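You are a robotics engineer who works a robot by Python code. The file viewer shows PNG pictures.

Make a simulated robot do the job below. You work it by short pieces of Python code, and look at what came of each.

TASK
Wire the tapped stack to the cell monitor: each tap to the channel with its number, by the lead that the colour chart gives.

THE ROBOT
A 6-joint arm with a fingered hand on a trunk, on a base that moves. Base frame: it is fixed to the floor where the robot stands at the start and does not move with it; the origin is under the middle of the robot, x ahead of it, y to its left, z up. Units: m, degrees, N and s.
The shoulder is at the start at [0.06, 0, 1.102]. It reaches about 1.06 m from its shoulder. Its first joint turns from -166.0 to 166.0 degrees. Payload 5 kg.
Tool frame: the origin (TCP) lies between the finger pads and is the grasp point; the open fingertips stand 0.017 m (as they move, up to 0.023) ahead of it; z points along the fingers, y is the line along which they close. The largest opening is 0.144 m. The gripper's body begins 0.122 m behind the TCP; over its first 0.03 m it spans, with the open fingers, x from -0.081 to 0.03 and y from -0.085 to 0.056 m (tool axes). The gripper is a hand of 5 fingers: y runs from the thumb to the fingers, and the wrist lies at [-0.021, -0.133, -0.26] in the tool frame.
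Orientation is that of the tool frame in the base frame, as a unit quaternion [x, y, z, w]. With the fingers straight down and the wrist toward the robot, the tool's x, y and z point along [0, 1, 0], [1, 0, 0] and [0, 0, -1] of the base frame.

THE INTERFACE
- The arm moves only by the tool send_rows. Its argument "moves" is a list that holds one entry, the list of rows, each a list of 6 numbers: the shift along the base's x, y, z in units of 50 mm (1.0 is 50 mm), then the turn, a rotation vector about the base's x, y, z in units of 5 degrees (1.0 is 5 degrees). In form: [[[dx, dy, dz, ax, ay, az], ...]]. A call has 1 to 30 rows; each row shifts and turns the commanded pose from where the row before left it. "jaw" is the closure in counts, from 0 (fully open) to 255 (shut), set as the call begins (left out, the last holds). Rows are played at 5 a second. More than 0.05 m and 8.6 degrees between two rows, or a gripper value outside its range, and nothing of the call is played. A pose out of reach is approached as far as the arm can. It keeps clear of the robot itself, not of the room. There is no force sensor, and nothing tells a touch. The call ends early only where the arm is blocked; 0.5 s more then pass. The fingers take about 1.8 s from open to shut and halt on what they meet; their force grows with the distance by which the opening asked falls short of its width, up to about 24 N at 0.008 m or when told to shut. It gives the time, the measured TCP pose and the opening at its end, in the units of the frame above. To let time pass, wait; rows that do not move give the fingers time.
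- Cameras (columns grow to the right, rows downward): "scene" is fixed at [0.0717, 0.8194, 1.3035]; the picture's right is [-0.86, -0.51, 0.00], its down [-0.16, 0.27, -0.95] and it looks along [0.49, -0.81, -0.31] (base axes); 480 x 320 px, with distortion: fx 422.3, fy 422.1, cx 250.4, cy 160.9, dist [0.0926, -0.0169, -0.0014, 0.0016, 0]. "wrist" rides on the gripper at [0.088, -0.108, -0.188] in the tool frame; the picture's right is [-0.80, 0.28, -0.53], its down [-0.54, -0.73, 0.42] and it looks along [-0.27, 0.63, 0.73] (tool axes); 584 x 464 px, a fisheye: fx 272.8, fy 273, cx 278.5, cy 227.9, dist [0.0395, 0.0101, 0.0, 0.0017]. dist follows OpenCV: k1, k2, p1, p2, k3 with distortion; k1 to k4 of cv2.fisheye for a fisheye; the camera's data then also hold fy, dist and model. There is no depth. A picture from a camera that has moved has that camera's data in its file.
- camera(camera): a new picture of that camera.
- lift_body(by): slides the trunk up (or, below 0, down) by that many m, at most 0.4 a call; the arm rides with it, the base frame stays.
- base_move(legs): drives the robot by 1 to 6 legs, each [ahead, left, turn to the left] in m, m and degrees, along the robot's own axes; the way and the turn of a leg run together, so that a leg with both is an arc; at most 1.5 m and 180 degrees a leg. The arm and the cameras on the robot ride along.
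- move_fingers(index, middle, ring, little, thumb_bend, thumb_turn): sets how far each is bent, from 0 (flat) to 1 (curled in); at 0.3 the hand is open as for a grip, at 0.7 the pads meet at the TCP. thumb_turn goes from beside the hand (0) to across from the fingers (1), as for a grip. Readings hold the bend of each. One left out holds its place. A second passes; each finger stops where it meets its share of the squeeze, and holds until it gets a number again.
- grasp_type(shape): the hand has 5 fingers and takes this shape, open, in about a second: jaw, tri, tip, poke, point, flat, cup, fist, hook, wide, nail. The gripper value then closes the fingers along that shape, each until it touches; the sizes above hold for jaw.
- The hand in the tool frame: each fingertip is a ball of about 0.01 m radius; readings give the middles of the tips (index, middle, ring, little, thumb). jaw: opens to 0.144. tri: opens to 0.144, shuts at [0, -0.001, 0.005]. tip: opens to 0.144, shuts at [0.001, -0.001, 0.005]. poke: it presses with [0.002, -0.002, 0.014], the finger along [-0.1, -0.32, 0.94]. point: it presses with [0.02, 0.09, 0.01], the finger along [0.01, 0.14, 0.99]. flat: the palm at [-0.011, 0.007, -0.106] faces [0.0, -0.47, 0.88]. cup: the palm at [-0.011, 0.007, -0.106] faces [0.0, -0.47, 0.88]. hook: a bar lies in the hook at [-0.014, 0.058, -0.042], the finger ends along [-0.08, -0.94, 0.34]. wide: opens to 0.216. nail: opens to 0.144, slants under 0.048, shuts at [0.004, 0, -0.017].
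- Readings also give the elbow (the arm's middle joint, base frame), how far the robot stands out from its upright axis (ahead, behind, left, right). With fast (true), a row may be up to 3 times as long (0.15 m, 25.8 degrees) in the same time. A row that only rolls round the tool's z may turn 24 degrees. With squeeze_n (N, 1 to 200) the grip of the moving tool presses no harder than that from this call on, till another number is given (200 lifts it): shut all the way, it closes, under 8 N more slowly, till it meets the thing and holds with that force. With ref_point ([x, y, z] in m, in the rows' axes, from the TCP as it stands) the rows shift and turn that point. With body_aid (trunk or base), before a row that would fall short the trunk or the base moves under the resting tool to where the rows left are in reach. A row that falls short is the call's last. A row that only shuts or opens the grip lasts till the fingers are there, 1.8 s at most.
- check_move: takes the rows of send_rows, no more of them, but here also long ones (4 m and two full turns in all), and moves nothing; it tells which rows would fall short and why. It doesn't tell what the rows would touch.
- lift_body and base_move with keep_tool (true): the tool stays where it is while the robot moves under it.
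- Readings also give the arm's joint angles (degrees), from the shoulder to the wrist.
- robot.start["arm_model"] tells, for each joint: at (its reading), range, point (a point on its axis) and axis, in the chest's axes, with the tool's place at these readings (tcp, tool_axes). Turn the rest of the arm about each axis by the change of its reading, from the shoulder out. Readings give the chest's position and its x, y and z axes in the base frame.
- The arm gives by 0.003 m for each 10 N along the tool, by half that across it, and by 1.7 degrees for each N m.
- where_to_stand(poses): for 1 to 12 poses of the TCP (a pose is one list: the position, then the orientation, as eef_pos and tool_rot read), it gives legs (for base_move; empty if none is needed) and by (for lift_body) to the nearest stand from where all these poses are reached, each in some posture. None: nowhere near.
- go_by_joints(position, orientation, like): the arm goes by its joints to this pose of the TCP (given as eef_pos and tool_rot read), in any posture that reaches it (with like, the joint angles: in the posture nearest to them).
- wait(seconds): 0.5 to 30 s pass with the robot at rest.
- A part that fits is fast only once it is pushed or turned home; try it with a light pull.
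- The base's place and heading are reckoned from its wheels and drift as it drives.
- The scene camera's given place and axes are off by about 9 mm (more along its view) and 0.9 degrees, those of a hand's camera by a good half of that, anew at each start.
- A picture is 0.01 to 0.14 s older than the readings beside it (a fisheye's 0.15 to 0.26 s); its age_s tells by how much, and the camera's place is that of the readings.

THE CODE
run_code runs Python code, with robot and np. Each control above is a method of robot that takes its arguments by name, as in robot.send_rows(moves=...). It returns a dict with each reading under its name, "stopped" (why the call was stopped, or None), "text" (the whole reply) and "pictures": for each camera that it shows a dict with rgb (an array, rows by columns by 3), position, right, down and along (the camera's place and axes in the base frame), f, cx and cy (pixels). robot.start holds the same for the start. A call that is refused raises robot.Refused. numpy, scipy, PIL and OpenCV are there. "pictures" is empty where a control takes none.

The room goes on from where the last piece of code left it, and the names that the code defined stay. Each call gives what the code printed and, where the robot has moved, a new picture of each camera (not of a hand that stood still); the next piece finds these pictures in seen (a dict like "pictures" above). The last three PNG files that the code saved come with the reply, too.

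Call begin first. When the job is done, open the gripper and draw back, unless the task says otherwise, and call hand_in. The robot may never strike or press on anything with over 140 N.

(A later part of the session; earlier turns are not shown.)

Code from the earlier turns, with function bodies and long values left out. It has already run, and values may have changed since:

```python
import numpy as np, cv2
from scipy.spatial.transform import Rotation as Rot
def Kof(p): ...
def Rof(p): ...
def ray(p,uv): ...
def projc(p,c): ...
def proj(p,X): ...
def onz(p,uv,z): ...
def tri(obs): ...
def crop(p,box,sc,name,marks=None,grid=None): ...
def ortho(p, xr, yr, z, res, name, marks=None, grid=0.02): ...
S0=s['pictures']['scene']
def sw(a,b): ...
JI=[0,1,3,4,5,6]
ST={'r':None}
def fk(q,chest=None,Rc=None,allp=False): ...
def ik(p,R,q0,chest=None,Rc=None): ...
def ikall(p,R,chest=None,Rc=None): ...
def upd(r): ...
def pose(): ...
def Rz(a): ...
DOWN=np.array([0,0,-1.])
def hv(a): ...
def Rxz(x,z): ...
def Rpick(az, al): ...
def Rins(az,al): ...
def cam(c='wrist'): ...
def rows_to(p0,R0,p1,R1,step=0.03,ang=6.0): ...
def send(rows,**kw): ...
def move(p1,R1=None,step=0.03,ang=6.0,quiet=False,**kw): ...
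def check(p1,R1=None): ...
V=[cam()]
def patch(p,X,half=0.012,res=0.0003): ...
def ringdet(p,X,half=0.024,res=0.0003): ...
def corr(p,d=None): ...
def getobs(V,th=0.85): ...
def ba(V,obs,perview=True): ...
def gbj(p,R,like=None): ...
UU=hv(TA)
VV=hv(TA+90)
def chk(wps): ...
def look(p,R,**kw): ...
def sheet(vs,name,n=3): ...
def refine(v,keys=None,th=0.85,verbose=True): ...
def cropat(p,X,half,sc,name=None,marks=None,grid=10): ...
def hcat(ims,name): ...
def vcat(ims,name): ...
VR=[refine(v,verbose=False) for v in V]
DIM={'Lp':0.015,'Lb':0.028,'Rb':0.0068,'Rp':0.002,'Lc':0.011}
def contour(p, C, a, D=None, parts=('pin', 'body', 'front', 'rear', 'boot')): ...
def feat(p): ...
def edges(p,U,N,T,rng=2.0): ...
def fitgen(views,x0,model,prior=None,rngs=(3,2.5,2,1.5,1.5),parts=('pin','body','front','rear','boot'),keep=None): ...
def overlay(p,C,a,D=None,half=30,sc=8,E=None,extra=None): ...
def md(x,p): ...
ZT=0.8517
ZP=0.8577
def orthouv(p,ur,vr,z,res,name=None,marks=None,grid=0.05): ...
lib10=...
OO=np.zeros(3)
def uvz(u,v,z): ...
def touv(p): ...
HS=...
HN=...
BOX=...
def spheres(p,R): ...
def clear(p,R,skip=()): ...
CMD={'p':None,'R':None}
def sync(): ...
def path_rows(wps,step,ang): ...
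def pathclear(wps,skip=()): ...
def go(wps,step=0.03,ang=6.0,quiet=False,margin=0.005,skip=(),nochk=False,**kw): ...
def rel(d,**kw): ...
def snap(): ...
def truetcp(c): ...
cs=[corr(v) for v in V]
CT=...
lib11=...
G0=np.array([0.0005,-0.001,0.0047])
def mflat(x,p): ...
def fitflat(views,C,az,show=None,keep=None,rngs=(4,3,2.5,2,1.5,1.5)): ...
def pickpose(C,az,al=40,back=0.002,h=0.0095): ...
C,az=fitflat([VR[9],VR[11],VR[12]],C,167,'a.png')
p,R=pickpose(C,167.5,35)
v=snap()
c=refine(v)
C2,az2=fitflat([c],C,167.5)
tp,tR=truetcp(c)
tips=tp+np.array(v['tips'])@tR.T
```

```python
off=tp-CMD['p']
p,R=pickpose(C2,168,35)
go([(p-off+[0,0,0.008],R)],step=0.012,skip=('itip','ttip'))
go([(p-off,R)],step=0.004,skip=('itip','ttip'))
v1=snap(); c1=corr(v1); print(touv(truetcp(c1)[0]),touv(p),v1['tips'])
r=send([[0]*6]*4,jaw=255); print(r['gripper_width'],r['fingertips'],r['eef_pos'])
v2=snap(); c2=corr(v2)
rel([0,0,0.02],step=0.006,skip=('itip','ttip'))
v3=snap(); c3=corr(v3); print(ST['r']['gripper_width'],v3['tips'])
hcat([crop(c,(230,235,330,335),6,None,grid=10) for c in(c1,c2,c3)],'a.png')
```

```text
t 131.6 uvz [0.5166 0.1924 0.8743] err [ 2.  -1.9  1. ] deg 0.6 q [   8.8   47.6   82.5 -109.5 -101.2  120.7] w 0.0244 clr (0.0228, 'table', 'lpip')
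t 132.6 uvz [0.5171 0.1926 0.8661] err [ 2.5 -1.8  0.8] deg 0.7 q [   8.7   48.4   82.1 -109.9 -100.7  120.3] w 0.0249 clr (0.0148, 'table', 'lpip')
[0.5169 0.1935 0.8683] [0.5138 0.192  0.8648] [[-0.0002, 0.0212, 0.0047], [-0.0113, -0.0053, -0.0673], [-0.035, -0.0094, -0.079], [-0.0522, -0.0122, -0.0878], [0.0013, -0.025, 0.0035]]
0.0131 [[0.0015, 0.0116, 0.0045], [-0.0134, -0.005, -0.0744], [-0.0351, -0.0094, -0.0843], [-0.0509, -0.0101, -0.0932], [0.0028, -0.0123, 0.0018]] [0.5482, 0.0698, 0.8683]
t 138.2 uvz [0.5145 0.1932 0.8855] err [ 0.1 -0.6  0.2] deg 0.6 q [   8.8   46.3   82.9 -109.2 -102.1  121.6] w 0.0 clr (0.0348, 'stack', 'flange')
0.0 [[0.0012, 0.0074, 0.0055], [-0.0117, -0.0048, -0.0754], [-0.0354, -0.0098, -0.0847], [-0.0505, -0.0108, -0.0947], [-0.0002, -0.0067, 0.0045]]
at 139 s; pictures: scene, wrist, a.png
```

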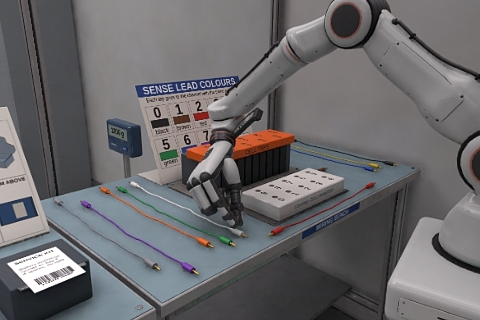

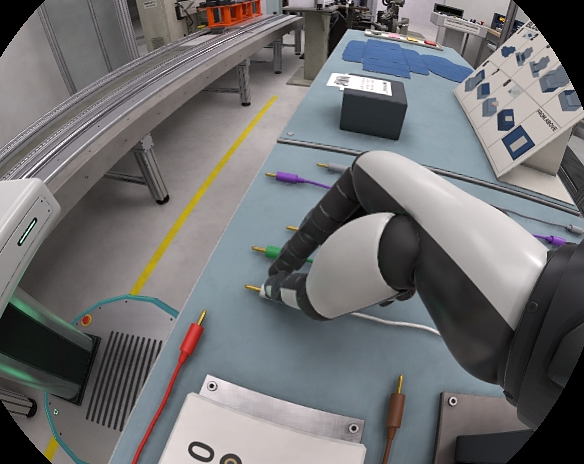

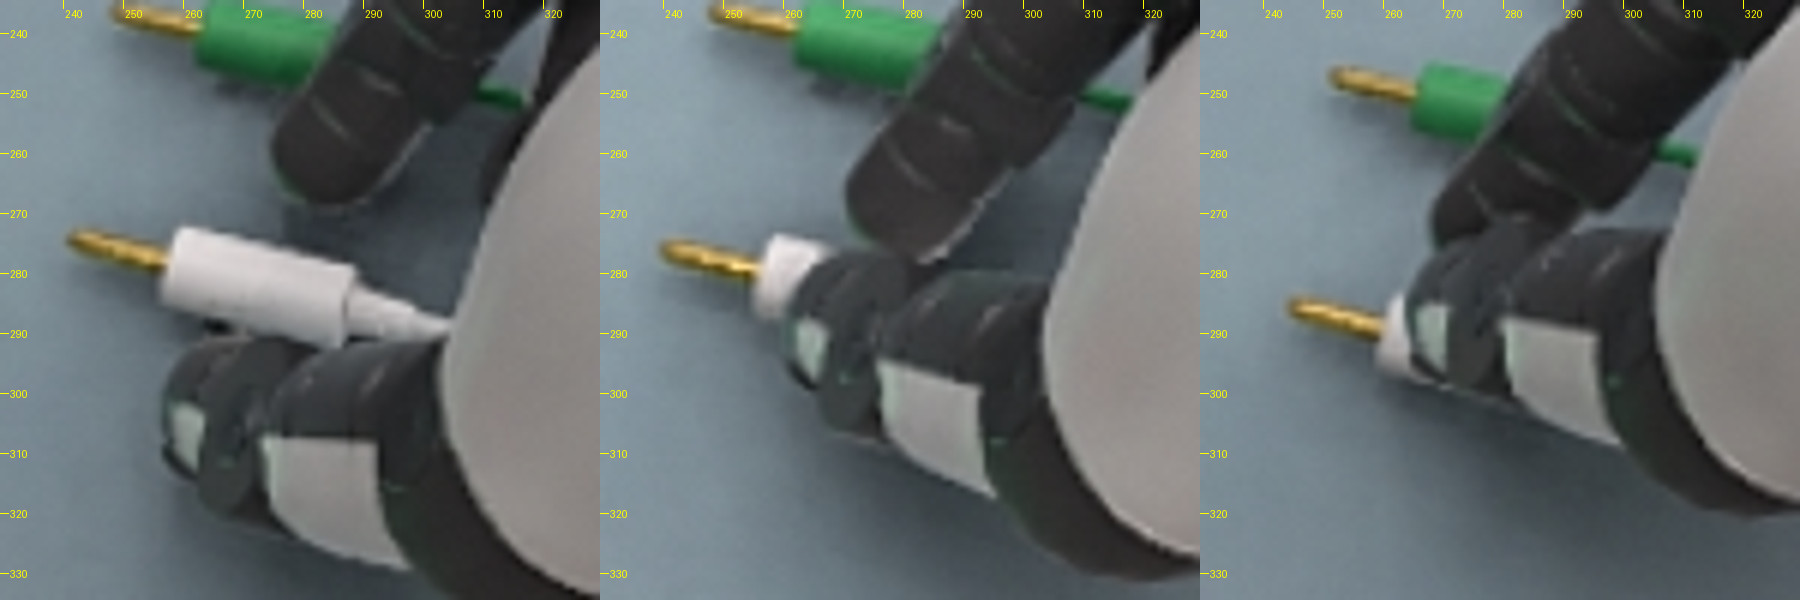

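```python
send([[0]*6]*3,jaw=208)
v=snap(); c=corr(v); C2,az2=fitflat([c],C2,168)
p,R=pickpose(C2,az2,35)
go([(p+[0,0,0.008],R)],step=0.008,skip=('itip','ttip'))
L=[]
for i in range(11):
    v=snap(); c=corr(v); L.append(c)
    t=np.array(v['tips'])
    print(i,'cmd %.4f read %.4f cam %.4f fk %.4f'%(CMD['p'][2],v['tp'][2],truetcp(c)[0][2],fk(v['q'])[0][2]),t[0],t[4])
    if i<10: rel([0,0,-0.001],quiet=True,skip=('itip','ttip'),nochk=True,margin=0.002)
g=[cv2.cvtColor(c['rgb'],cv2.COLOR_RGB2GRAY) for c in L]
pts=np.array([[250,280],[270,240],[195,345],[215,388],[283,262],[265,305]],np.float32).reshape(-1,1,2)
for i in range(1,len(g)):
    q,st,er=cv2.calcOpticalFlowPyrLK(g[0],g[i],pts,None,winSize=(15,15),maxLevel=2)
    print(i,np.round((q-pts).reshape(-1),2))
```

```text
flat fit uv [0.5088 0.1916 0.8577] az 168.7 med res 0.13
t 141.6 uvz [0.5159 0.1918 0.8722] err [ 1.8 -1.4 -0.6] deg 0.7 q [   8.7   47.9   82.1 -109.7 -101.8  120.7] w 0.0265 clr (0.0223, 'table', 'lpip')
0 cmd 0.8728 read 0.8721 cam 0.8722 fk 0.8736 [-0.0003  0.0233  0.0061] [-0.0002 -0.0237  0.0048]
1 cmd 0.8718 read 0.8714 cam 0.8739 fk 0.8725 [-0.0003  0.0233  0.0061] [-0.0002 -0.0237  0.0048]
2 cmd 0.8708 read 0.8709 cam 0.8711 fk 0.8715 [-0.0003  0.0233  0.0061] [-0.0002 -0.0237  0.0048]
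3 cmd 0.8698 read 0.8707 cam 0.8712 fk 0.8708 [-0.0003  0.0233  0.0061] [-0.0002 -0.0237  0.0048]
4 cmd 0.8688 read 0.8690 cam 0.8685 fk 0.8698 [-0.0003  0.0233  0.0061] [-0.0002 -0.0237  0.0048]
5 cmd 0.8678 read 0.8683 cam 0.8687 fk 0.8683 [-0.0003  0.0233  0.0061] [-0.0002 -0.0237  0.0048]
6 cmd 0.8668 read 0.8678 cam 0.8682 fk 0.8683 [-0.0003  0.0233  0.0061] [-0.0002 -0.0237  0.0048]
7 cmd 0.8658 read 0.8679 cam 0.8680 fk 0.8674 [-0.0003  0.0233  0.0061] [ 0.0013 -0.0251  0.0038]
8 cmd 0.8648 read 0.8680 cam 0.8672 fk 0.8682 [-0.0003  0.0233  0.0061] [ 0.0008 -0.0243  0.0039]
9 cmd 0.8638 read 0.8668 cam 0.8681 fk 0.8667 [-0.0003  0.0233  0.0061] [ 0.0008 -0.0243  0.0039]
10 cmd 0.8628 read 0.8669 cam 0.8677 fk 0.8666 [-0.0003  0.0233  0.0049] [ 0.0003 -0.0257  0.004 ]
1 [ -1.48  -1.18  -0.47  -1.03   0.71  -0.67 -14.3   -7.52  -0.53   0.37  -0.09   0.03]
2 [ -1.31  -1.01  -0.69  -1.25   0.53  -0.79 -14.99  -6.61  -0.26   0.08  -0.04  -0.04]
3 [-0.13 -1.32 -0.41 -1.87 -0.3  -1.11 -0.74 -0.95 -0.18 -0.01 -0.02 -0.01]
4 [ -1.6   -2.11  -1.26  -2.48  -1.    -1.47 -16.5   -7.04  -0.21  -0.13  -0.03  -0.06]
5 [ 0.16 -1.53 -0.23 -2.22 -1.31 -0.72 -1.49 -0.19 -0.1  -0.13 -0.01 -0.02]
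6 [ -1.13  -2.43  -0.52  -2.82  -1.43  -1.74 -27.32   2.99  -0.16  -0.16  -0.16  -0.49]
7 [ -4.14  -3.52 -12.24  -6.4    6.34 -18.38  -2.8   -0.29  -0.76  -0.12  -0.47  -0.46]
8 [ -2.7   -2.74 -12.29  -5.5    5.04 -14.54  12.86  -8.13  -0.44   0.35  -0.77  -0.13]
9 [ -3.11  -2.66 -15.48  -5.31   6.57 -20.51  15.08  -5.34  -0.65   0.54  -0.84   0.09]
10 [-2.69 -2.27 -1.95 -2.73 -1.97 -2.36 -2.96  0.02 -0.31  0.76 -0.21  0.63]
at 153 s; pictures: scene, wrist
```

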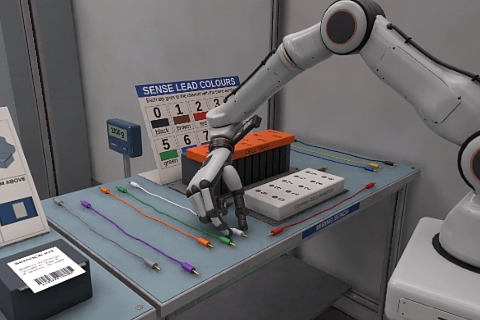

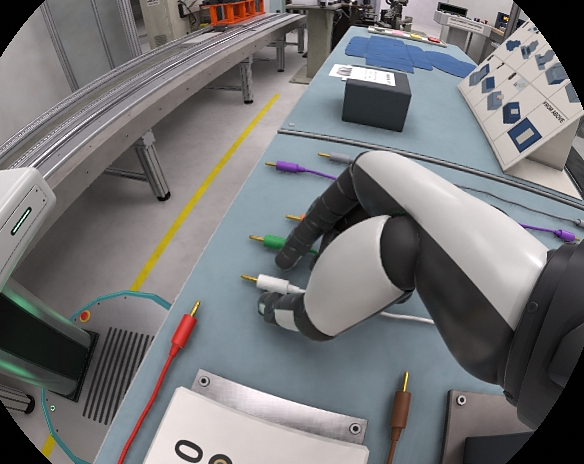

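```python
rel([0,0,0.03],step=0.01,skip=('itip','ttip'),margin=0)
pS=np.array([0.25,0.52,1.2])
yv=S0['position']-pS; yv/=np.linalg.norm(yv)
xv=np.cross(yv,DOWN); xv/=np.linalg.norm(xv)
RS=np.array([xv,yv,np.cross(xv,yv)]).T
go([(CMD['p']+[0,0,0.15],None),(pS,RS)])
upd(robot.grasp_type(shape='nail')); r=send([[0]*6]*3,jaw=215); print(r['gripper_width'],r['fingertips'])
upd(robot.wait(seconds=1.0)); H4=cam('scene')
RS2=RS@Rot.from_euler('z',-90,degrees=True).as_matrix()
print(chk([(pS,RS2)]))
go([(pS,RS2)]); upd(robot.wait(seconds=0.5)); H5=cam('scene')
hcat([crop(H,(150,30,330,210),5,None,marks=proj(H,H['tp']+np.array(H['tips'])@H['tR'].T)) for H in(H4,H5)],'s.png')
```

```text
t 154.0 uvz [0.5164 0.1924 0.894 ] err [ 2.4 -0.9  1.2] deg 0.6 q [   8.6   46.    82.2 -108.9 -103.6  122.7] w 0.0273 clr (0.0273, 'table', 'lpip')
t 160.0 uvz [0.1272 0.564  1.2008] err [2.6 0.1 0.8] deg 0.6 q [ -48.6    3.9   96.7 -101.7  -81.8  115.7] w 0.0273 clr (0.0462, 'table', 'itip')
0.0219 [[0.0038, 0.0221, -0.0146], [-0.0123, -0.0042, -0.0663], [-0.035, -0.0098, -0.0772], [-0.0525, -0.0116, -0.0876], [0.003, -0.0235, -0.0182]]
would fall short: row 3 (row 3: joint 5 at its end (1 is at the shoulder); short by 0.002 m and 4.0 degrees; the last pose is in reach with the trunk moved by 0.05 m; with body_aid the robot looks for a place from which the rows are in reach)
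Traceback (most recent call last):
  File "code25", line 12, in <module>
    go([(pS,RS2)]); upd(robot.wait(seconds=0.5)); H5=cam('scene')
    ~~^^^^^^^^^^^^
RuntimeError: would fall short: row 3 (row 3: joint 5 at its end (1 is at the shoulder); short by 0.002 m and 4.0 degrees; the last pose is in reach with the trunk moved by 0.05 m; with body_aid the robot looks for a place from which the rows are in reach)
at 165 s; pictures: scene, wrist
```

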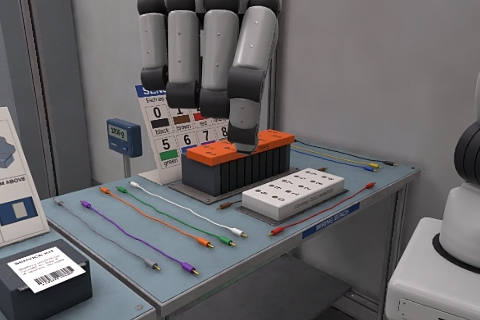

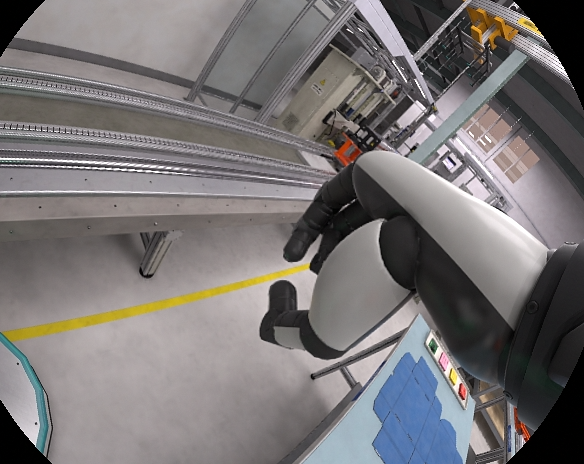

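```python
RS2=RS@Rot.from_euler('z',-80,degrees=True).as_matrix()
go([(pS,RS2)]); upd(robot.wait(seconds=0.5)); H5=cam('scene')
hcat([crop(H,(130,30,330,200),4.5,None,marks=proj(H,H['tp']+np.array(H['tips'])@H['tR'].T)) for H in(H4,H5)],'s.png')
```

```text
t 169.2 uvz [0.1257 0.5632 1.2006] err [ 1.  -0.4  0.6] deg 0.4 q [ -56.3   31.2   54.8  -74.2 -156.8  108.6] w 0.022 clr (0.3796, 'kit', 'tip_j')
at 170 s; pictures: scene, wrist, s.png
```

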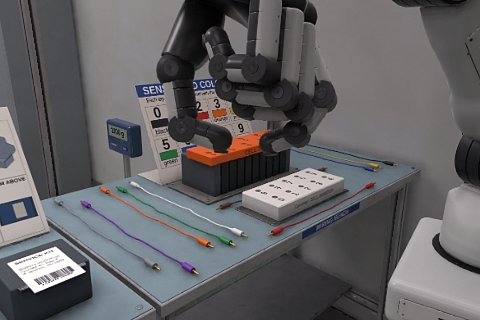

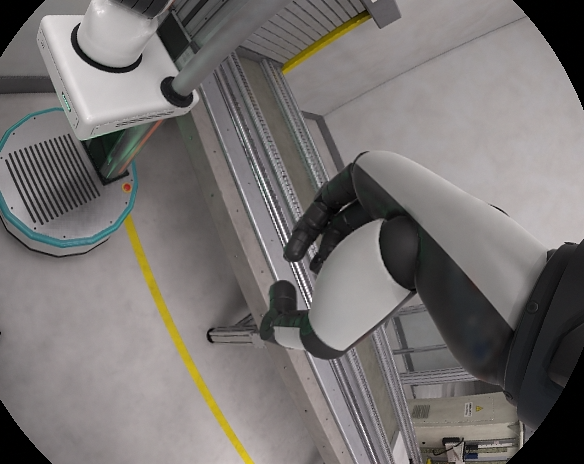

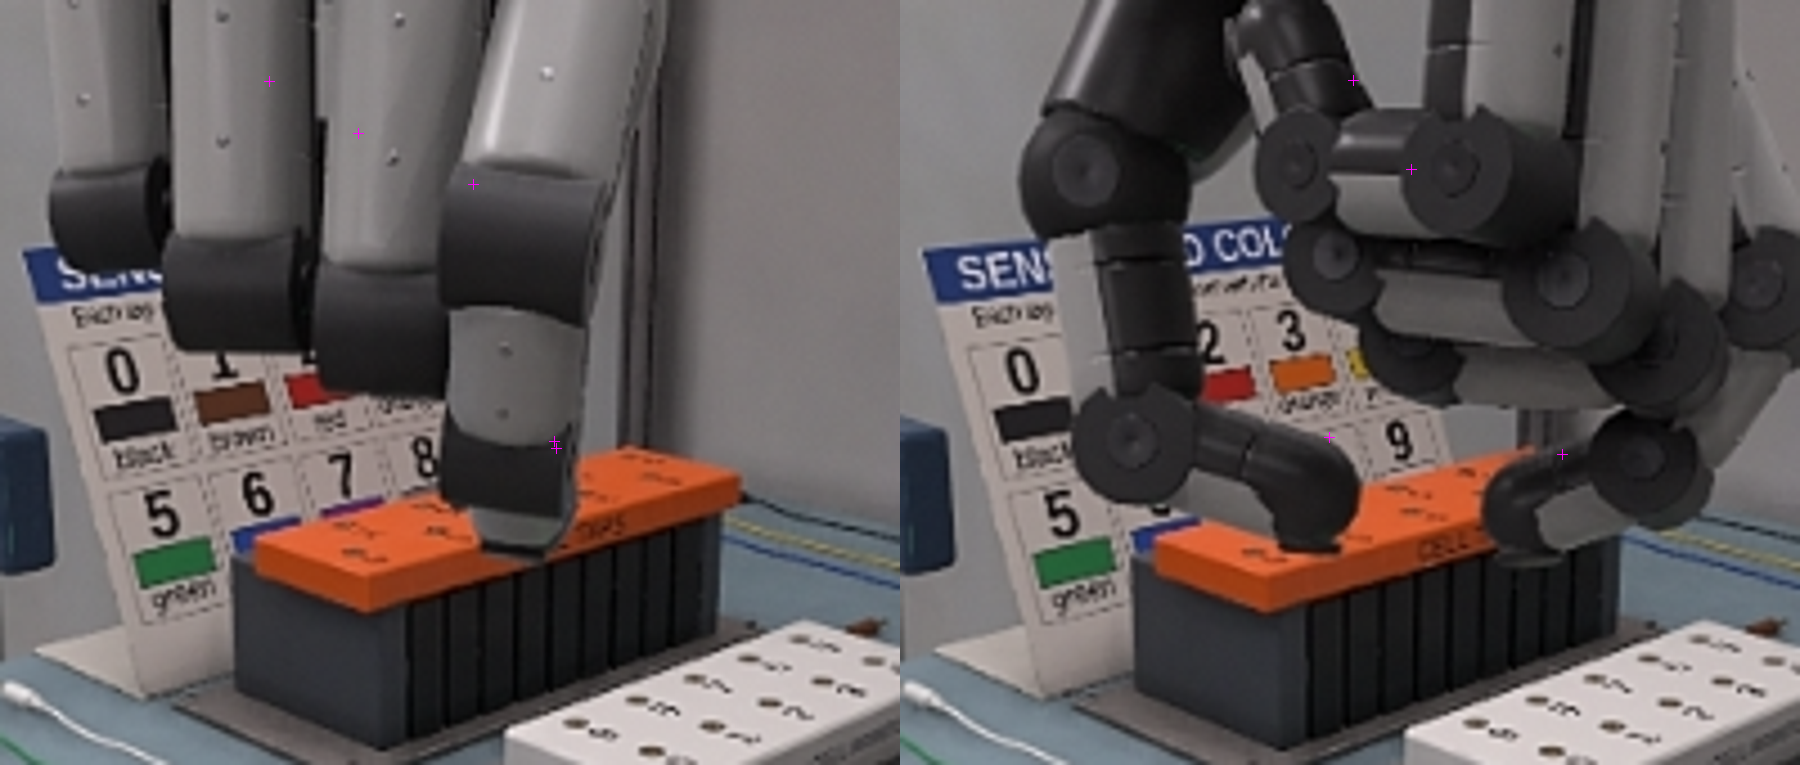

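```python
HS_TIP=HS.copy()
HS_NAIL=HS.copy()
HS_NAIL[0]=[0.004,0.022,-0.015,.0095];HS_NAIL[1]=[0.003,-0.023,-0.018,.0095];HS_NAIL[2]=[0.005,0.043,-0.024,.011];HS_NAIL[3]=[0.009,0.062,-0.05,.012]
HS_NAIL[12]=[0.003,-0.052,-0.026,.012];HS_NAIL[13]=[0.008,-0.06,-0.07,.015]
HS=HS_NAIL
G0=np.array([0.0036,-0.0005,-0.0166])
TS=('itip','ttip')
p,R=pickpose(C2,az2,25,h=0.012); print(clear(p,R,TS)[:3])
go([(pS,RS),(p+[0,0,0.2],R),(p+[0,0,0.05],R)])
v=snap(); c=corr(v); C2,az2=fitflat([c],C2,168)
p,R=pickpose(C2,az2,25,h=0.012)
go([(p+[0,0,0.005],R)],step=0.012,skip=TS)
for i in range(8):
    v=snap(); c=corr(v)
    t=np.array(v['tips'])
    print(i,'G height cmd %.4f read %.4f cam %.4f'%tuple(z+(R@G0)[2]-ZT for z in(CMD['p'][2],v['tp'][2],truetcp(c)[0][2])),t[0],t[4])
    if i<7: rel([0,0,-0.001],quiet=True,skip=TS,nochk=True,margin=0.002)
crop(c,(230,225,350,345),7,'a.png',grid=10)
```

```text
[(0.0083, 'table', 'tip_j'), (0.0446, 'monitor', 'tmcp'), (0.0537, 'stack', 'flange')]
t 179.2 uvz [0.5074 0.1931 0.8999] err [0.7 0.9 2.8] deg 0.1 q [   8.3   36.6   93.3 -113.3  -91.2  109.7] w 0.022 clr (0.0512, 'table', 'itip')
flat fit uv [0.5077 0.1894 0.8577] az 167.7 med res 0.17
t 181.1 uvz [0.5067 0.19   0.8548] err [0.7 0.  2.7] deg 0.5 q [   8.7   40.6   94.1 -114.6  -85.9  104.9] w 0.022 clr (0.0133, 'table', 'tip_j')
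0 G height cmd 0.0170 read 0.0196 cam 0.0186 [ 0.0038  0.0221 -0.0146] [ 0.003  -0.0235 -0.0182]
1 G height cmd 0.0160 read 0.0184 cam 0.0185 [ 0.0038  0.0221 -0.0146] [ 0.003  -0.0235 -0.0182]
2 G height cmd 0.0150 read 0.0163 cam 0.0168 [ 0.0038  0.0221 -0.0146] [ 0.003  -0.0235 -0.0182]
3 G height cmd 0.0140 read 0.0159 cam 0.0168 [ 0.0045  0.0206 -0.016 ] [ 0.003  -0.0235 -0.0182]
4 G height cmd 0.0130 read 0.0169 cam 0.0168 [ 0.0037  0.0225 -0.0156] [ 0.003  -0.0235 -0.0182]
5 G height cmd 0.0120 read 0.0169 cam 0.0151 [ 0.0038  0.0221 -0.016 ] [ 0.003  -0.0235 -0.0182]
6 G height cmd 0.0110 read 0.0167 cam 0.0164 [ 0.0038  0.0221 -0.016 ] [ 0.003  -0.0235 -0.0182]
7 G height cmd 0.0100 read 0.0152 cam 0.0147 [ 0.0027  0.0211 -0.0161] [ 0.003  -0.0235 -0.0182]
at 190 s; pictures: scene, wrist, a.png
```

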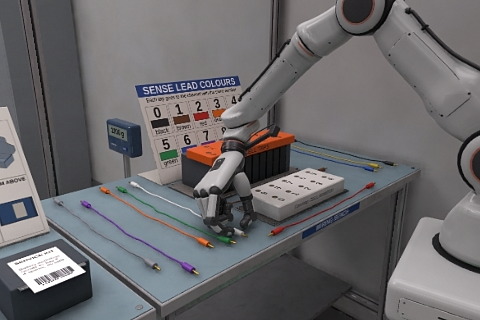

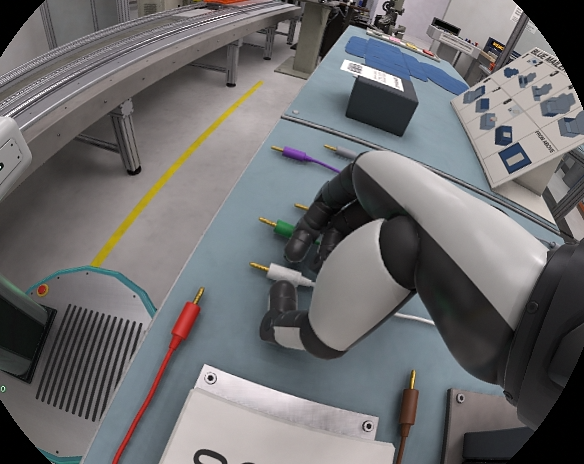

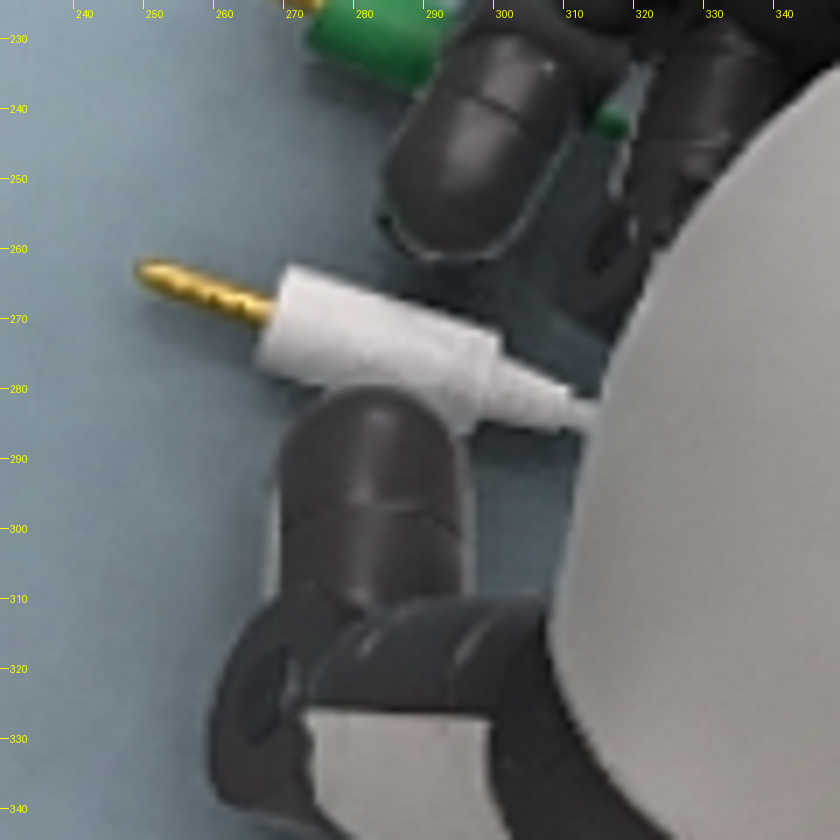

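```python
rel([0,0,0.04],step=0.01,skip=TS,margin=0)
G_NAIL=G0.copy(); G_TIP=np.array([0.0005,-0.001,0.0047])
def shape(s_,jaw):
    global HS,G0
    upd(robot.grasp_type(shape=s_)); HS=HS_TIP if s_=='tip' else HS_NAIL; G0=G_TIP if s_=='tip' else G_NAIL
    send([[0]*6],jaw=jaw); r=upd(robot.wait(seconds=0.7)); print(s_,r['gripper_width'],r['fingertips'][0],r['fingertips'][4])
rel([0,0,0.04])
shape('tip',215)
p,R=pickpose(C2,az2,35,h=0.0125)
go([(p+[0,0,0.05],R)])
v=snap(); c=corr(v); C2,az2=fitflat([c],C2,168)
p,R=pickpose(C2,az2,35,h=0.0125); off=truetcp(c)[0]-CMD['p']; print(off); off[2]=0
go([(p-off+[0,0,0.008],R)],step=0.012,skip=TS); go([(p-off,R)],step=0.004,skip=TS)
c1=corr(snap()); print(c1['tips'][0],c1['tips'][4])
r=send([[0]*6],jaw=255,squeeze_n=5); r=upd(robot.wait(seconds=1)); print(r['gripper_width'],r['fingertips'][0],r['fingertips'][4],r['eef_pos'])
c2=corr(cam())
rel([0,0,0.02],step=0.006,skip=TS)
c3=corr(snap()); print(ST['r']['gripper_width'],c3['tips'][0],c3['tips'][4])
hcat([crop(c,(230,235,330,335),6,None,grid=10) for c in(c1,c2,c3)],'a.png')
```

```text
t 191.1 uvz [0.5064 0.189  0.8872] err [ 0.2 -0.9  2.1] deg 0.5 q [   8.8   37.1   94.5 -114.   -88.9  108.1] w 0.024 clr (0.0263, 'table', 'tip_j')
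t 192.1 uvz [0.5061 0.1881 0.926 ] err [-0.3 -1.7  0.9] deg 0.5 q [   8.9   33.7   93.9 -113.   -93.   112.4] w 0.024 clr (0.0587, 'monitor', 'tip_j')
tip 0.0213 [0.0009, 0.0211, 0.0059] [0.0004, -0.0233, 0.0051]
t 197.3 uvz [0.5131 0.1896 0.9181] err [ 0.  -0.9  0.3] deg 0.6 q [   9.    42.9   83.5 -108.4 -105.1  124.6] w 0.0214 clr (0.0525, 'table', 'itip')
flat fit uv [0.5081 0.1916 0.8577] az 167.4 med res 0.08
[-0.0006  0.0004  0.0017]
t 199.0 uvz [0.5148 0.1911 0.8775] err [ 0.5 -1.4  1.7] deg 0.3 q [   9.1   47.    83.2 -109.4 -101.4  120.7] w 0.0214 clr (0.0253, 'table', 'lpip')
t 199.9 uvz [0.5138 0.1911 0.87  ] err [-0.4 -1.2  2.2] deg 0.4 q [   9.    47.6   83.2 -109.7 -100.5  119.9] w 0.0214 clr (0.0173, 'table', 'lpip')
[0.0009, 0.0211, 0.0059] [0.0004, -0.0233, 0.0051]
0.0003 [0.0022, 0.0071, 0.0054] [0.0005, -0.0109, 0.0036] [0.5451, 0.0691, 0.8712]
t 204.4 uvz [0.5141 0.193  0.8904] err [0.3 0.6 2.6] deg 0.3 q [   8.9   45.7   83.4 -108.9 -102.2  121.8] w 0.0003 clr (0.0373, 'stack', 'flange')
0.0003 [0.0018, 0.0058, 0.0053] [0.0004, -0.0095, 0.0041]
at 205 s; pictures: scene, wrist, a.png
```

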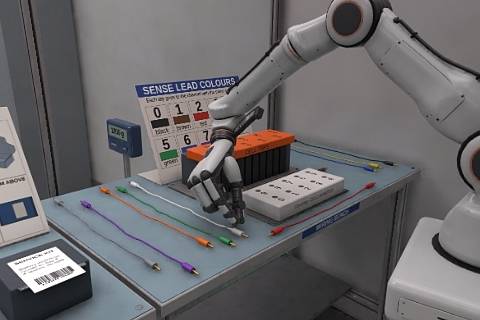

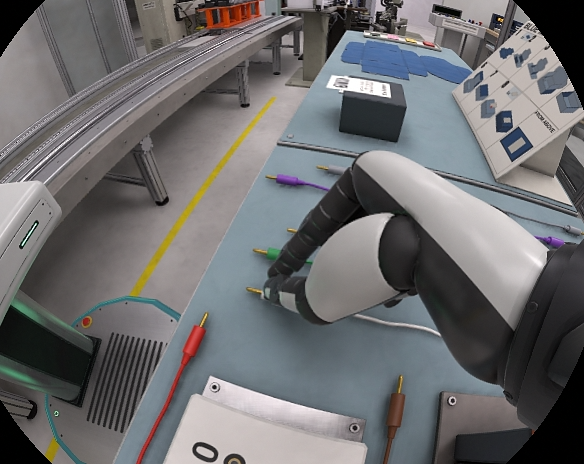

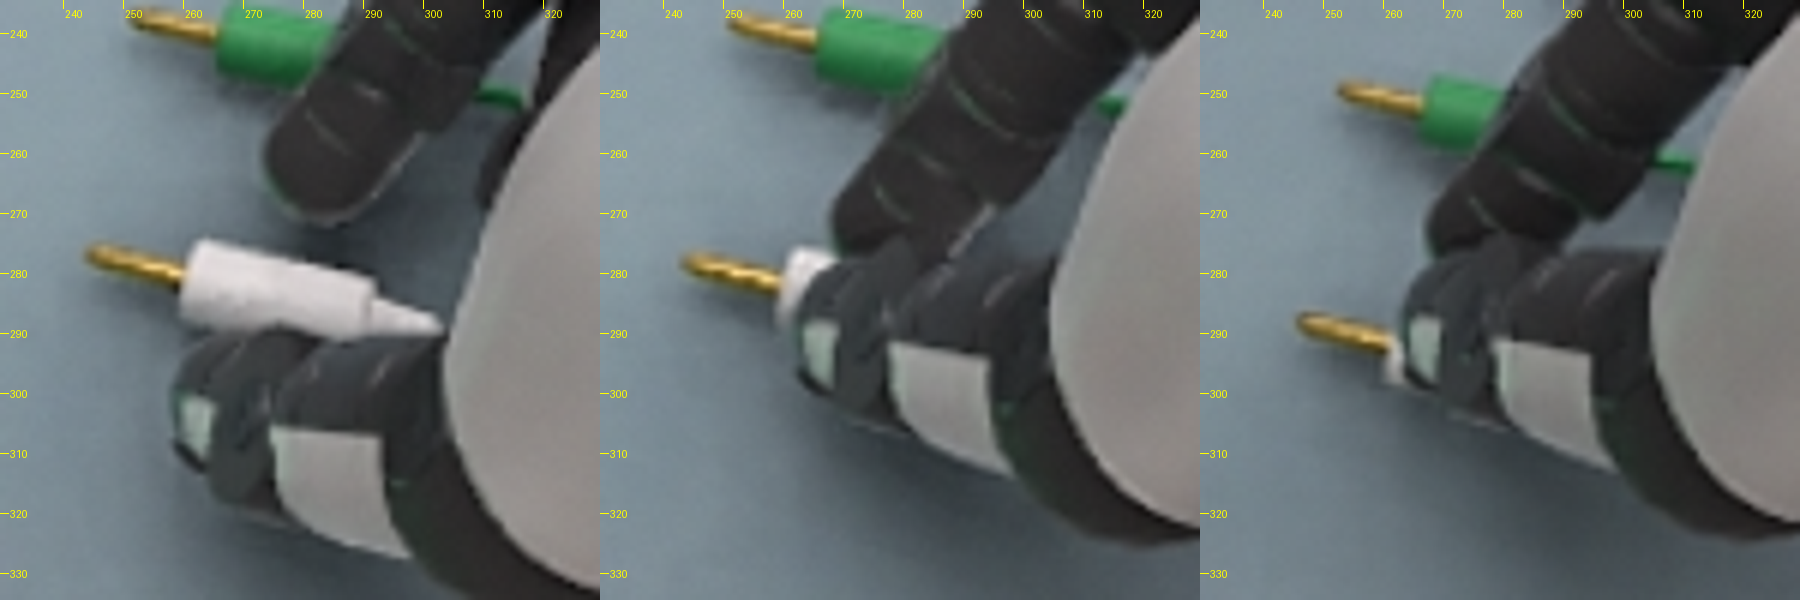

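```python
send([[0]*6]*3,jaw=215); upd(robot.wait(seconds=0.5))
p,R=pickpose(C2,167,35,h=0.0105,back=0.004)
go([(p+[0,0,0.01],R)],step=0.012,skip=TS); go([(p,R)],step=0.004,skip=TS)
rel(-VV*0.03,step=0.005,skip=TS)
rel(VV*0.004,skip=TS)
rel([0,0,0.07],step=0.015,skip=TS)
c=refine(snap())
orthouv(c,(0.42,0.7),(0.05,0.35),ZP,0.0004,'a.png',grid=0.02)
```

```text
t 207.8 uvz [0.5158 0.1922 0.8785] err [ 0.5 -0.6  2.7] deg 0.5 q [   9.    46.9   83.2 -109.2 -101.   121. ] w 0.0215 clr (0.0253, 'table', 'lpip')
t 209.0 uvz [0.5157 0.1917 0.868 ] err [ 0.3 -1.   2.2] deg 0.5 q [   9.    47.9   83.  -109.6 -100.1  120. ] w 0.0215 clr (0.0153, 'table', 'lpip')
t 210.7 uvz [0.5165 0.1617 0.8684] err [ 1.1 -1.2  2.6] deg 0.5 q [  11.8   47.7   83.4 -110.5 -101.7  119. ] w 0.0189 clr (0.0153, 'table', 'lpip')
t 211.5 uvz [0.515  0.1665 0.8684] err [-0.2 -0.   2.6] deg 0.4 q [  11.5   47.8   83.3 -110.5 -101.5  119.1] w 0.0226 clr (0.0153, 'table', 'lpip')
t 212.9 uvz [0.5171 0.1638 0.9377] err [ 1.2 -3.1  1.9] deg 0.5 q [  11.6   41.4   83.1 -107.4 -108.5  126.3] w 0.0197 clr (0.0328, 'table', 'lpip')
refine 2 rms 0.03 [-0.4 -0.1 -1.3] [-0.09 -0.09  0.01]
at 213 s; pictures: scene, wrist, a.png
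```

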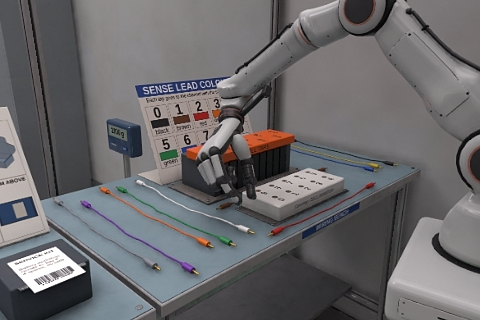

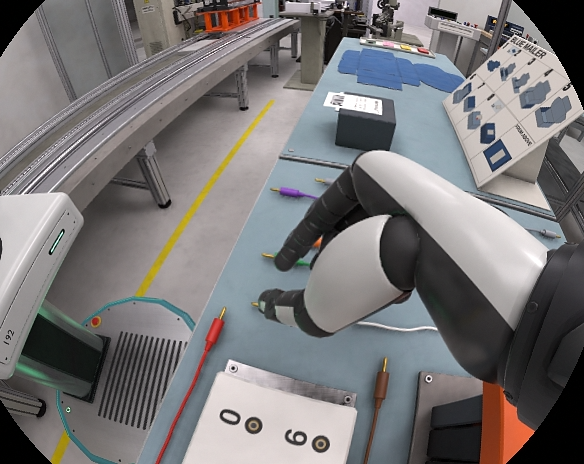

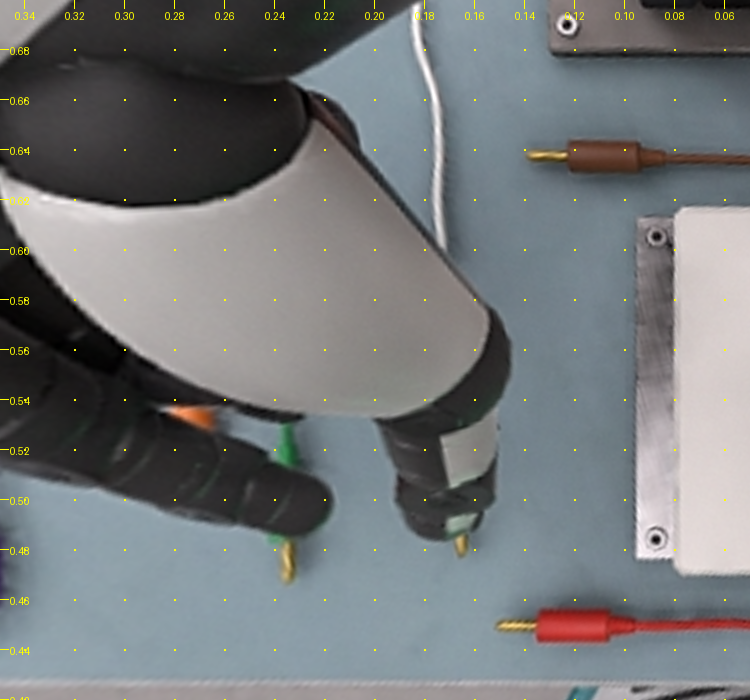

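```python
rel([0,0,0.03]); shape('nail',215)
C2=uvz(0.508,0.166,ZP)
p,R=pickpose(C2,170,25,h=0.012)
go([(p+[0,0,0.05]-hv(170)*0.035,R)])
c=refine(snap()); C2,az2=fitflat([c],C2,170,'b.png')
p,R=pickpose(C2,az2,25,h=0.012); off=truetcp(c)[0]-CMD['p']; print(off); off[2]=0
go([(p-off+[0,0,0.02],R),(p-off+[0,0,0.005],R)],step=0.012,skip=TS)
for i in range(8):
    v=snap(); c=corr(v)
    t=np.array(v['tips'])
    print(i,'G height cmd %.4f read %.4f cam %.4f'%tuple(z+(R@G0)[2]-ZT for z in(CMD['p'][2],v['tp'][2],truetcp(c)[0][2])),t[0],t[4])
    if i<7: rel([0,0,-0.001],quiet=True,skip=TS,nochk=True,margin=0.002)
crop(c,(230,225,350,345),7,'a.png',grid=10)
```

```text
t 214.2 uvz [0.5157 0.1667 0.9691] err [ 0.5 -0.   3.3] deg 0.6 q [  11.5   38.8   82.7 -105.7 -111.7  129.7] w 0.0197 clr (0.0763, 'monitor', 'ttip')
nail 0.0234 [0.0047, 0.0222, -0.0162] [0.0026, -0.0225, -0.0174]
t 220.2 uvz [0.5413 0.1683 0.901 ] err [ 0.1 -0.   3.9] deg 0.6 q [  10.6   41.5   84.8 -113.4  -96.9  112.5] w 0.0234 clr (0.0364, 'monitor', 'tip_j')
refine 2 rms 0.01 [-0.   0.4 -0.5] [-0.1  -0.06 -0.05]
flat fit uv [0.509  0.1671 0.8577] az 169.7 med res 0.15
[-0.0005 -0.0007  0.0032]
t 222.3 uvz [0.5094 0.1676 0.8531] err [ 1.6 -1.   1. ] deg 0.3 q [  10.4   41.6   92.7 -115.6  -88.7  104.2] w 0.0234 clr (0.0133, 'table', 'tip_j')
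0 G height cmd 0.0170 read 0.0183 cam 0.0182 [ 0.0047  0.0222 -0.0162] [ 0.0026 -0.0225 -0.0174]
1 G height cmd 0.0160 read 0.0174 cam 0.0179 [ 0.0047  0.0222 -0.0162] [ 0.0026 -0.0225 -0.0174]
2 G height cmd 0.0150 read 0.0174 cam 0.0180 [ 0.0047  0.0222 -0.0162] [ 0.0026 -0.0225 -0.0174]
3 G height cmd 0.0140 read 0.0155 cam 0.0155 [ 0.0047  0.0222 -0.0162] [ 0.0026 -0.0225 -0.0174]
4 G height cmd 0.0130 read 0.0145 cam 0.0151 [ 0.0047  0.0222 -0.0162] [ 0.0026 -0.0225 -0.0174]
5 G height cmd 0.0120 read 0.0146 cam 0.0135 [ 0.0047  0.0222 -0.0162] [ 0.0026 -0.0225 -0.0174]
6 G height cmd 0.0110 read 0.0130 cam 0.0130 [ 0.0047  0.0222 -0.0162] [ 0.0026 -0.0225 -0.0174]
7 G height cmd 0.0100 read 0.0105 cam 0.0113 [ 0.0047  0.0222 -0.0162] [ 0.0026 -0.0225 -0.0174]
at 230 s; pictures: scene, wrist, b.png, a.png
```

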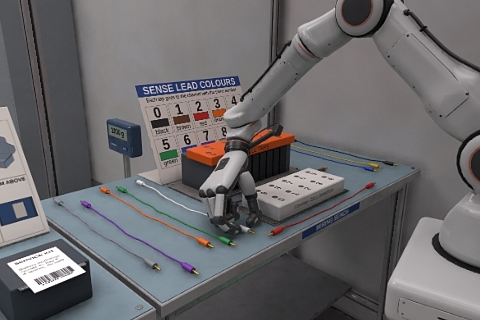

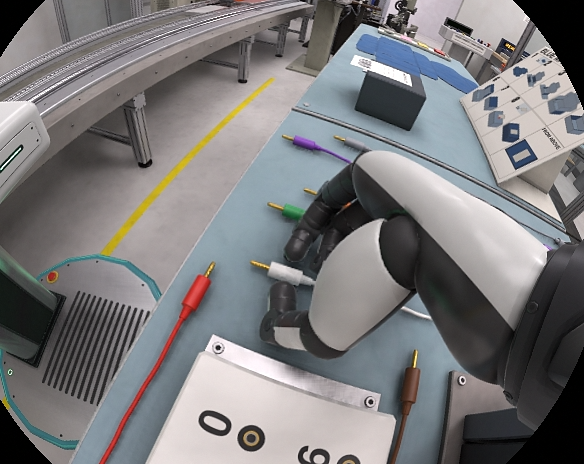

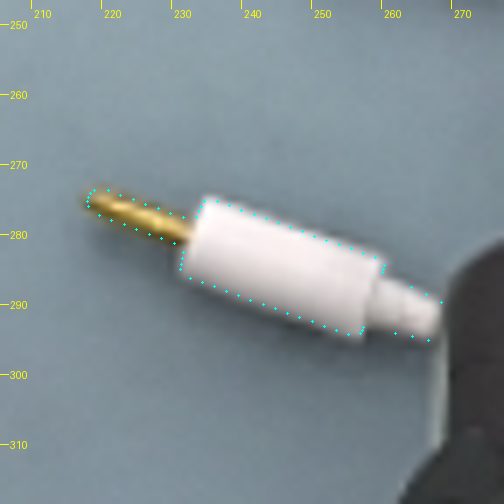

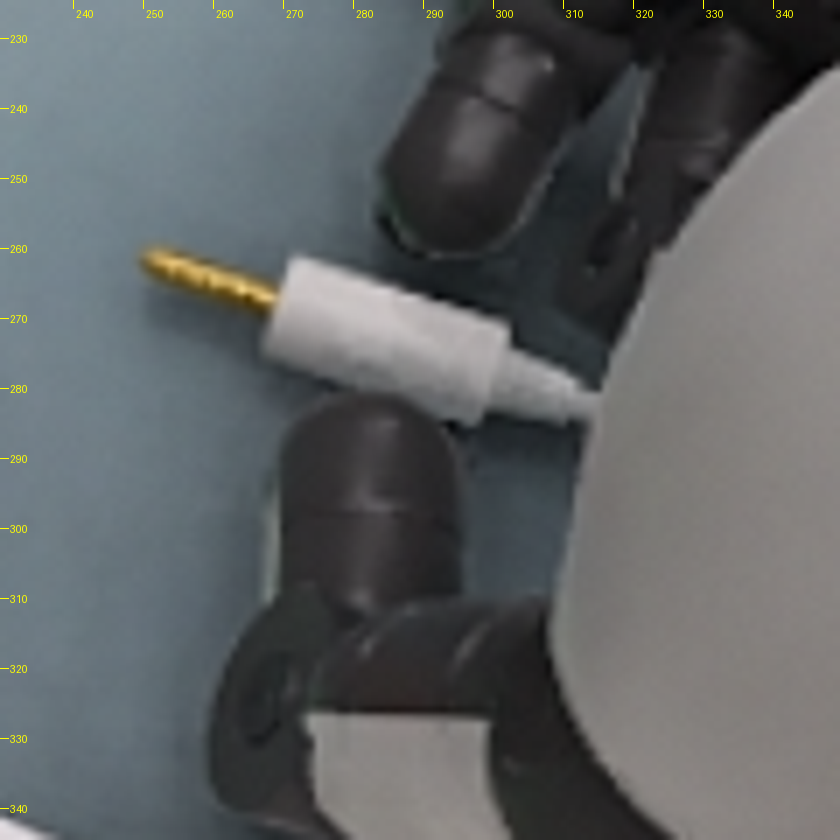

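```python
for i in range(4):
    rel([0,0,-0.001],quiet=True,skip=TS,nochk=True,margin=0.0)
    v=snap(); c=corr(v); t=np.array(v['tips'])
    print(i,'G height cmd %.4f read %.4f cam %.4f'%tuple(z+(R@G0)[2]-ZT for z in(CMD['p'][2],v['tp'][2],truetcp(c)[0][2])),t[0],t[4])
c1=c
r=send([[0]*6],jaw=255,squeeze_n=5); r=upd(robot.wait(seconds=1)); print(r['gripper_width'],r['fingertips'][0],r['fingertips'][4],r['eef_pos'])
c2=corr(cam())
rel([0,0,0.024],step=0.006,skip=TS,margin=0)
c3=corr(snap()); print(ST['r']['gripper_width'],c3['tips'][0],c3['tips'][4])
hcat([crop(c,(235,225,335,325),6,None,grid=10) for c in(c1,c2,c3)],'a.png')
```

```text
0 G height cmd 0.0090 read 0.0101 cam 0.0100 [ 0.0047  0.0222 -0.0162] [ 0.0026 -0.0225 -0.0174]
1 G height cmd 0.0080 read 0.0097 cam 0.0095 [ 0.0047  0.0222 -0.0162] [ 0.0026 -0.0225 -0.0174]
2 G height cmd 0.0070 read 0.0096 cam 0.0095 [ 0.0047  0.0222 -0.0162] [ 0.0026 -0.0225 -0.0174]
3 G height cmd 0.0060 read 0.0106 cam 0.0090 [ 0.0047  0.0222 -0.0162] [ 0.0026 -0.0225 -0.0174]
0.0081 [0.004, 0.0114, -0.0161] [0.0029, -0.0169, -0.0184] [0.5321, 0.0465, 0.8446]
t 237.2 uvz [0.5079 0.1682 0.8676] err [ 0.3 -0.1  2.5] deg 0.4 q [  10.5   39.9   93.1 -115.4  -89.8  105.4] w 0.0069 clr (0.0143, 'table', 'tip_j')
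0.0069 [0.004, 0.0114, -0.0161] [0.0027, -0.0163, -0.0176]
at 238 s; pictures: scene, wrist, a.png
```

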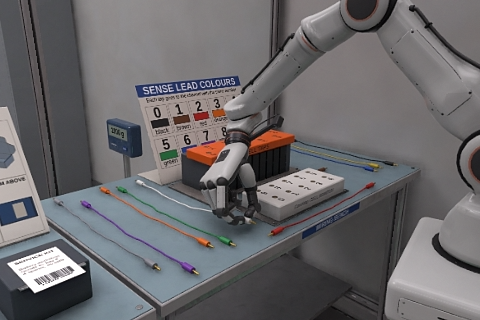

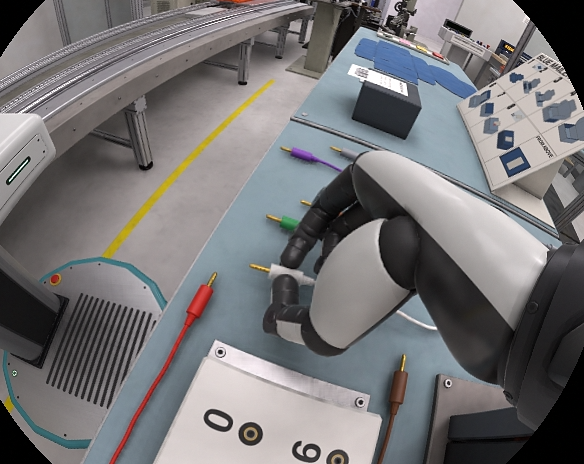

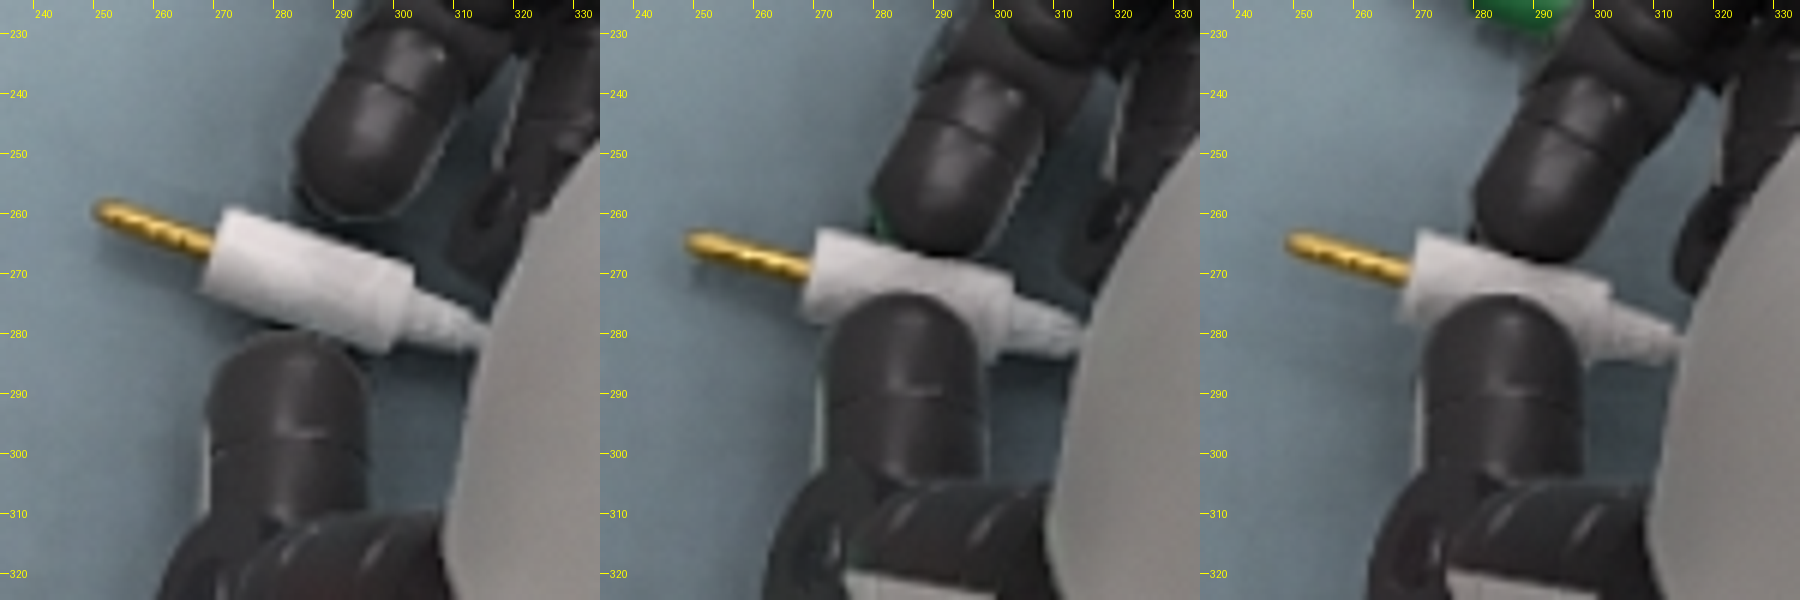

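```python
lib12=r'''
def toolcam(v):
    q=dict(v); q.pop('raw',None); q['position']=CT['p']; q['right'],q['down'],q['along']=CT['R'].T; return q
def mhand(x,p):
    a=np.array([np.cos(x[3])*np.cos(x[4]),np.sin(x[4]),np.sin(x[3])*np.cos(x[4])]); return x[:3],a,None
def keephand(p,U,N,T,S):
    # drop body points near the finger contacts
    return np.where((T=='body')&(np.abs(S-keephand.s)<0.0085),0,1.)*np.where(T=='boot',0,1.)
keephand.s=-0.002
HP={'y':-0.002,'sy':0.0005,'yaw':0.0,'syaw':0.03}
def fithand(v,x0,show=None,rngs=(4,3,2.5,2,1.5,1.5),verbose=True):
    t=toolcam(v)
    pr=lambda x:np.array([(x[1]-HP['y'])/HP['sy'],(x[4]-HP['yaw'])/HP['syaw']])
    x,m,E=fitgen([t],x0,mhand,prior=pr,keep=keephand,rngs=rngs)
    C,a,_=mhand(x,t)
    if verbose: print('hand fit C',np.round(C*1000,1),'alpha %.1f yaw %.1f'%tuple(np.degrees(x[3:5])),'tip',np.round((C+a*(DIM['Lb']/2+DIM['Lp']))*1000,1),'res %.2f'%m)
    if show: overlay(t,C,a,half=42,sc=8).save(show)
    return x
'''
open('lib12.py','w').write(lib12); exec(lib12)
x0=np.r_[G0+np.array([0.0,-0.002,0.004]),np.radians(25),0]
xh=fithand(c3,x0)
ims=[overlay(toolcam(c3),*mhand(xh,0),half=42,sc=5)]
for f in (10,16,24):
    send([[0]*6],jaw=255,squeeze_n=f); upd(robot.wait(seconds=2.0)); v=cam(); print(f,ST['r']['gripper_width'],v['tips'][0],v['tips'][4])
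    xh=fithand(v,xh); ims.append(overlay(toolcam(v),*mhand(xh,0),half=42,sc=5))
    if ST['r']['gripper_width']<0.003: break
hcat(ims,'a.png')
```

```text
hand fit C [  2.6  -2.2 -11.2] alpha 23.2 yaw -5.1 tip [31.  -5.   0.9] res 0.21
10 0.0056 [0.004, 0.0114, -0.0161] [0.0037, -0.0162, -0.0183]
hand fit C [  3.9  -3.1 -12.8] alpha 24.5 yaw -4.3 tip [32.  -5.4  0.1] res 0.23
16 0.0041 [0.0049, 0.0114, -0.0158] [0.0044, -0.0151, -0.0174]
hand fit C [ 3.  -1.9 -9.3] alpha 24.8 yaw 0.5 tip [31.1 -1.6  3.7] res 0.18
24 0.0039 [0.0049, 0.0113, -0.0149] [0.0044, -0.0151, -0.0174]
hand fit C [ 2.7 -1.6 -9.2] alpha 24.8 yaw 0.7 tip [30.8 -1.3  3.8] res 0.21
at 246 s; pictures: scene, wrist, a.png
```

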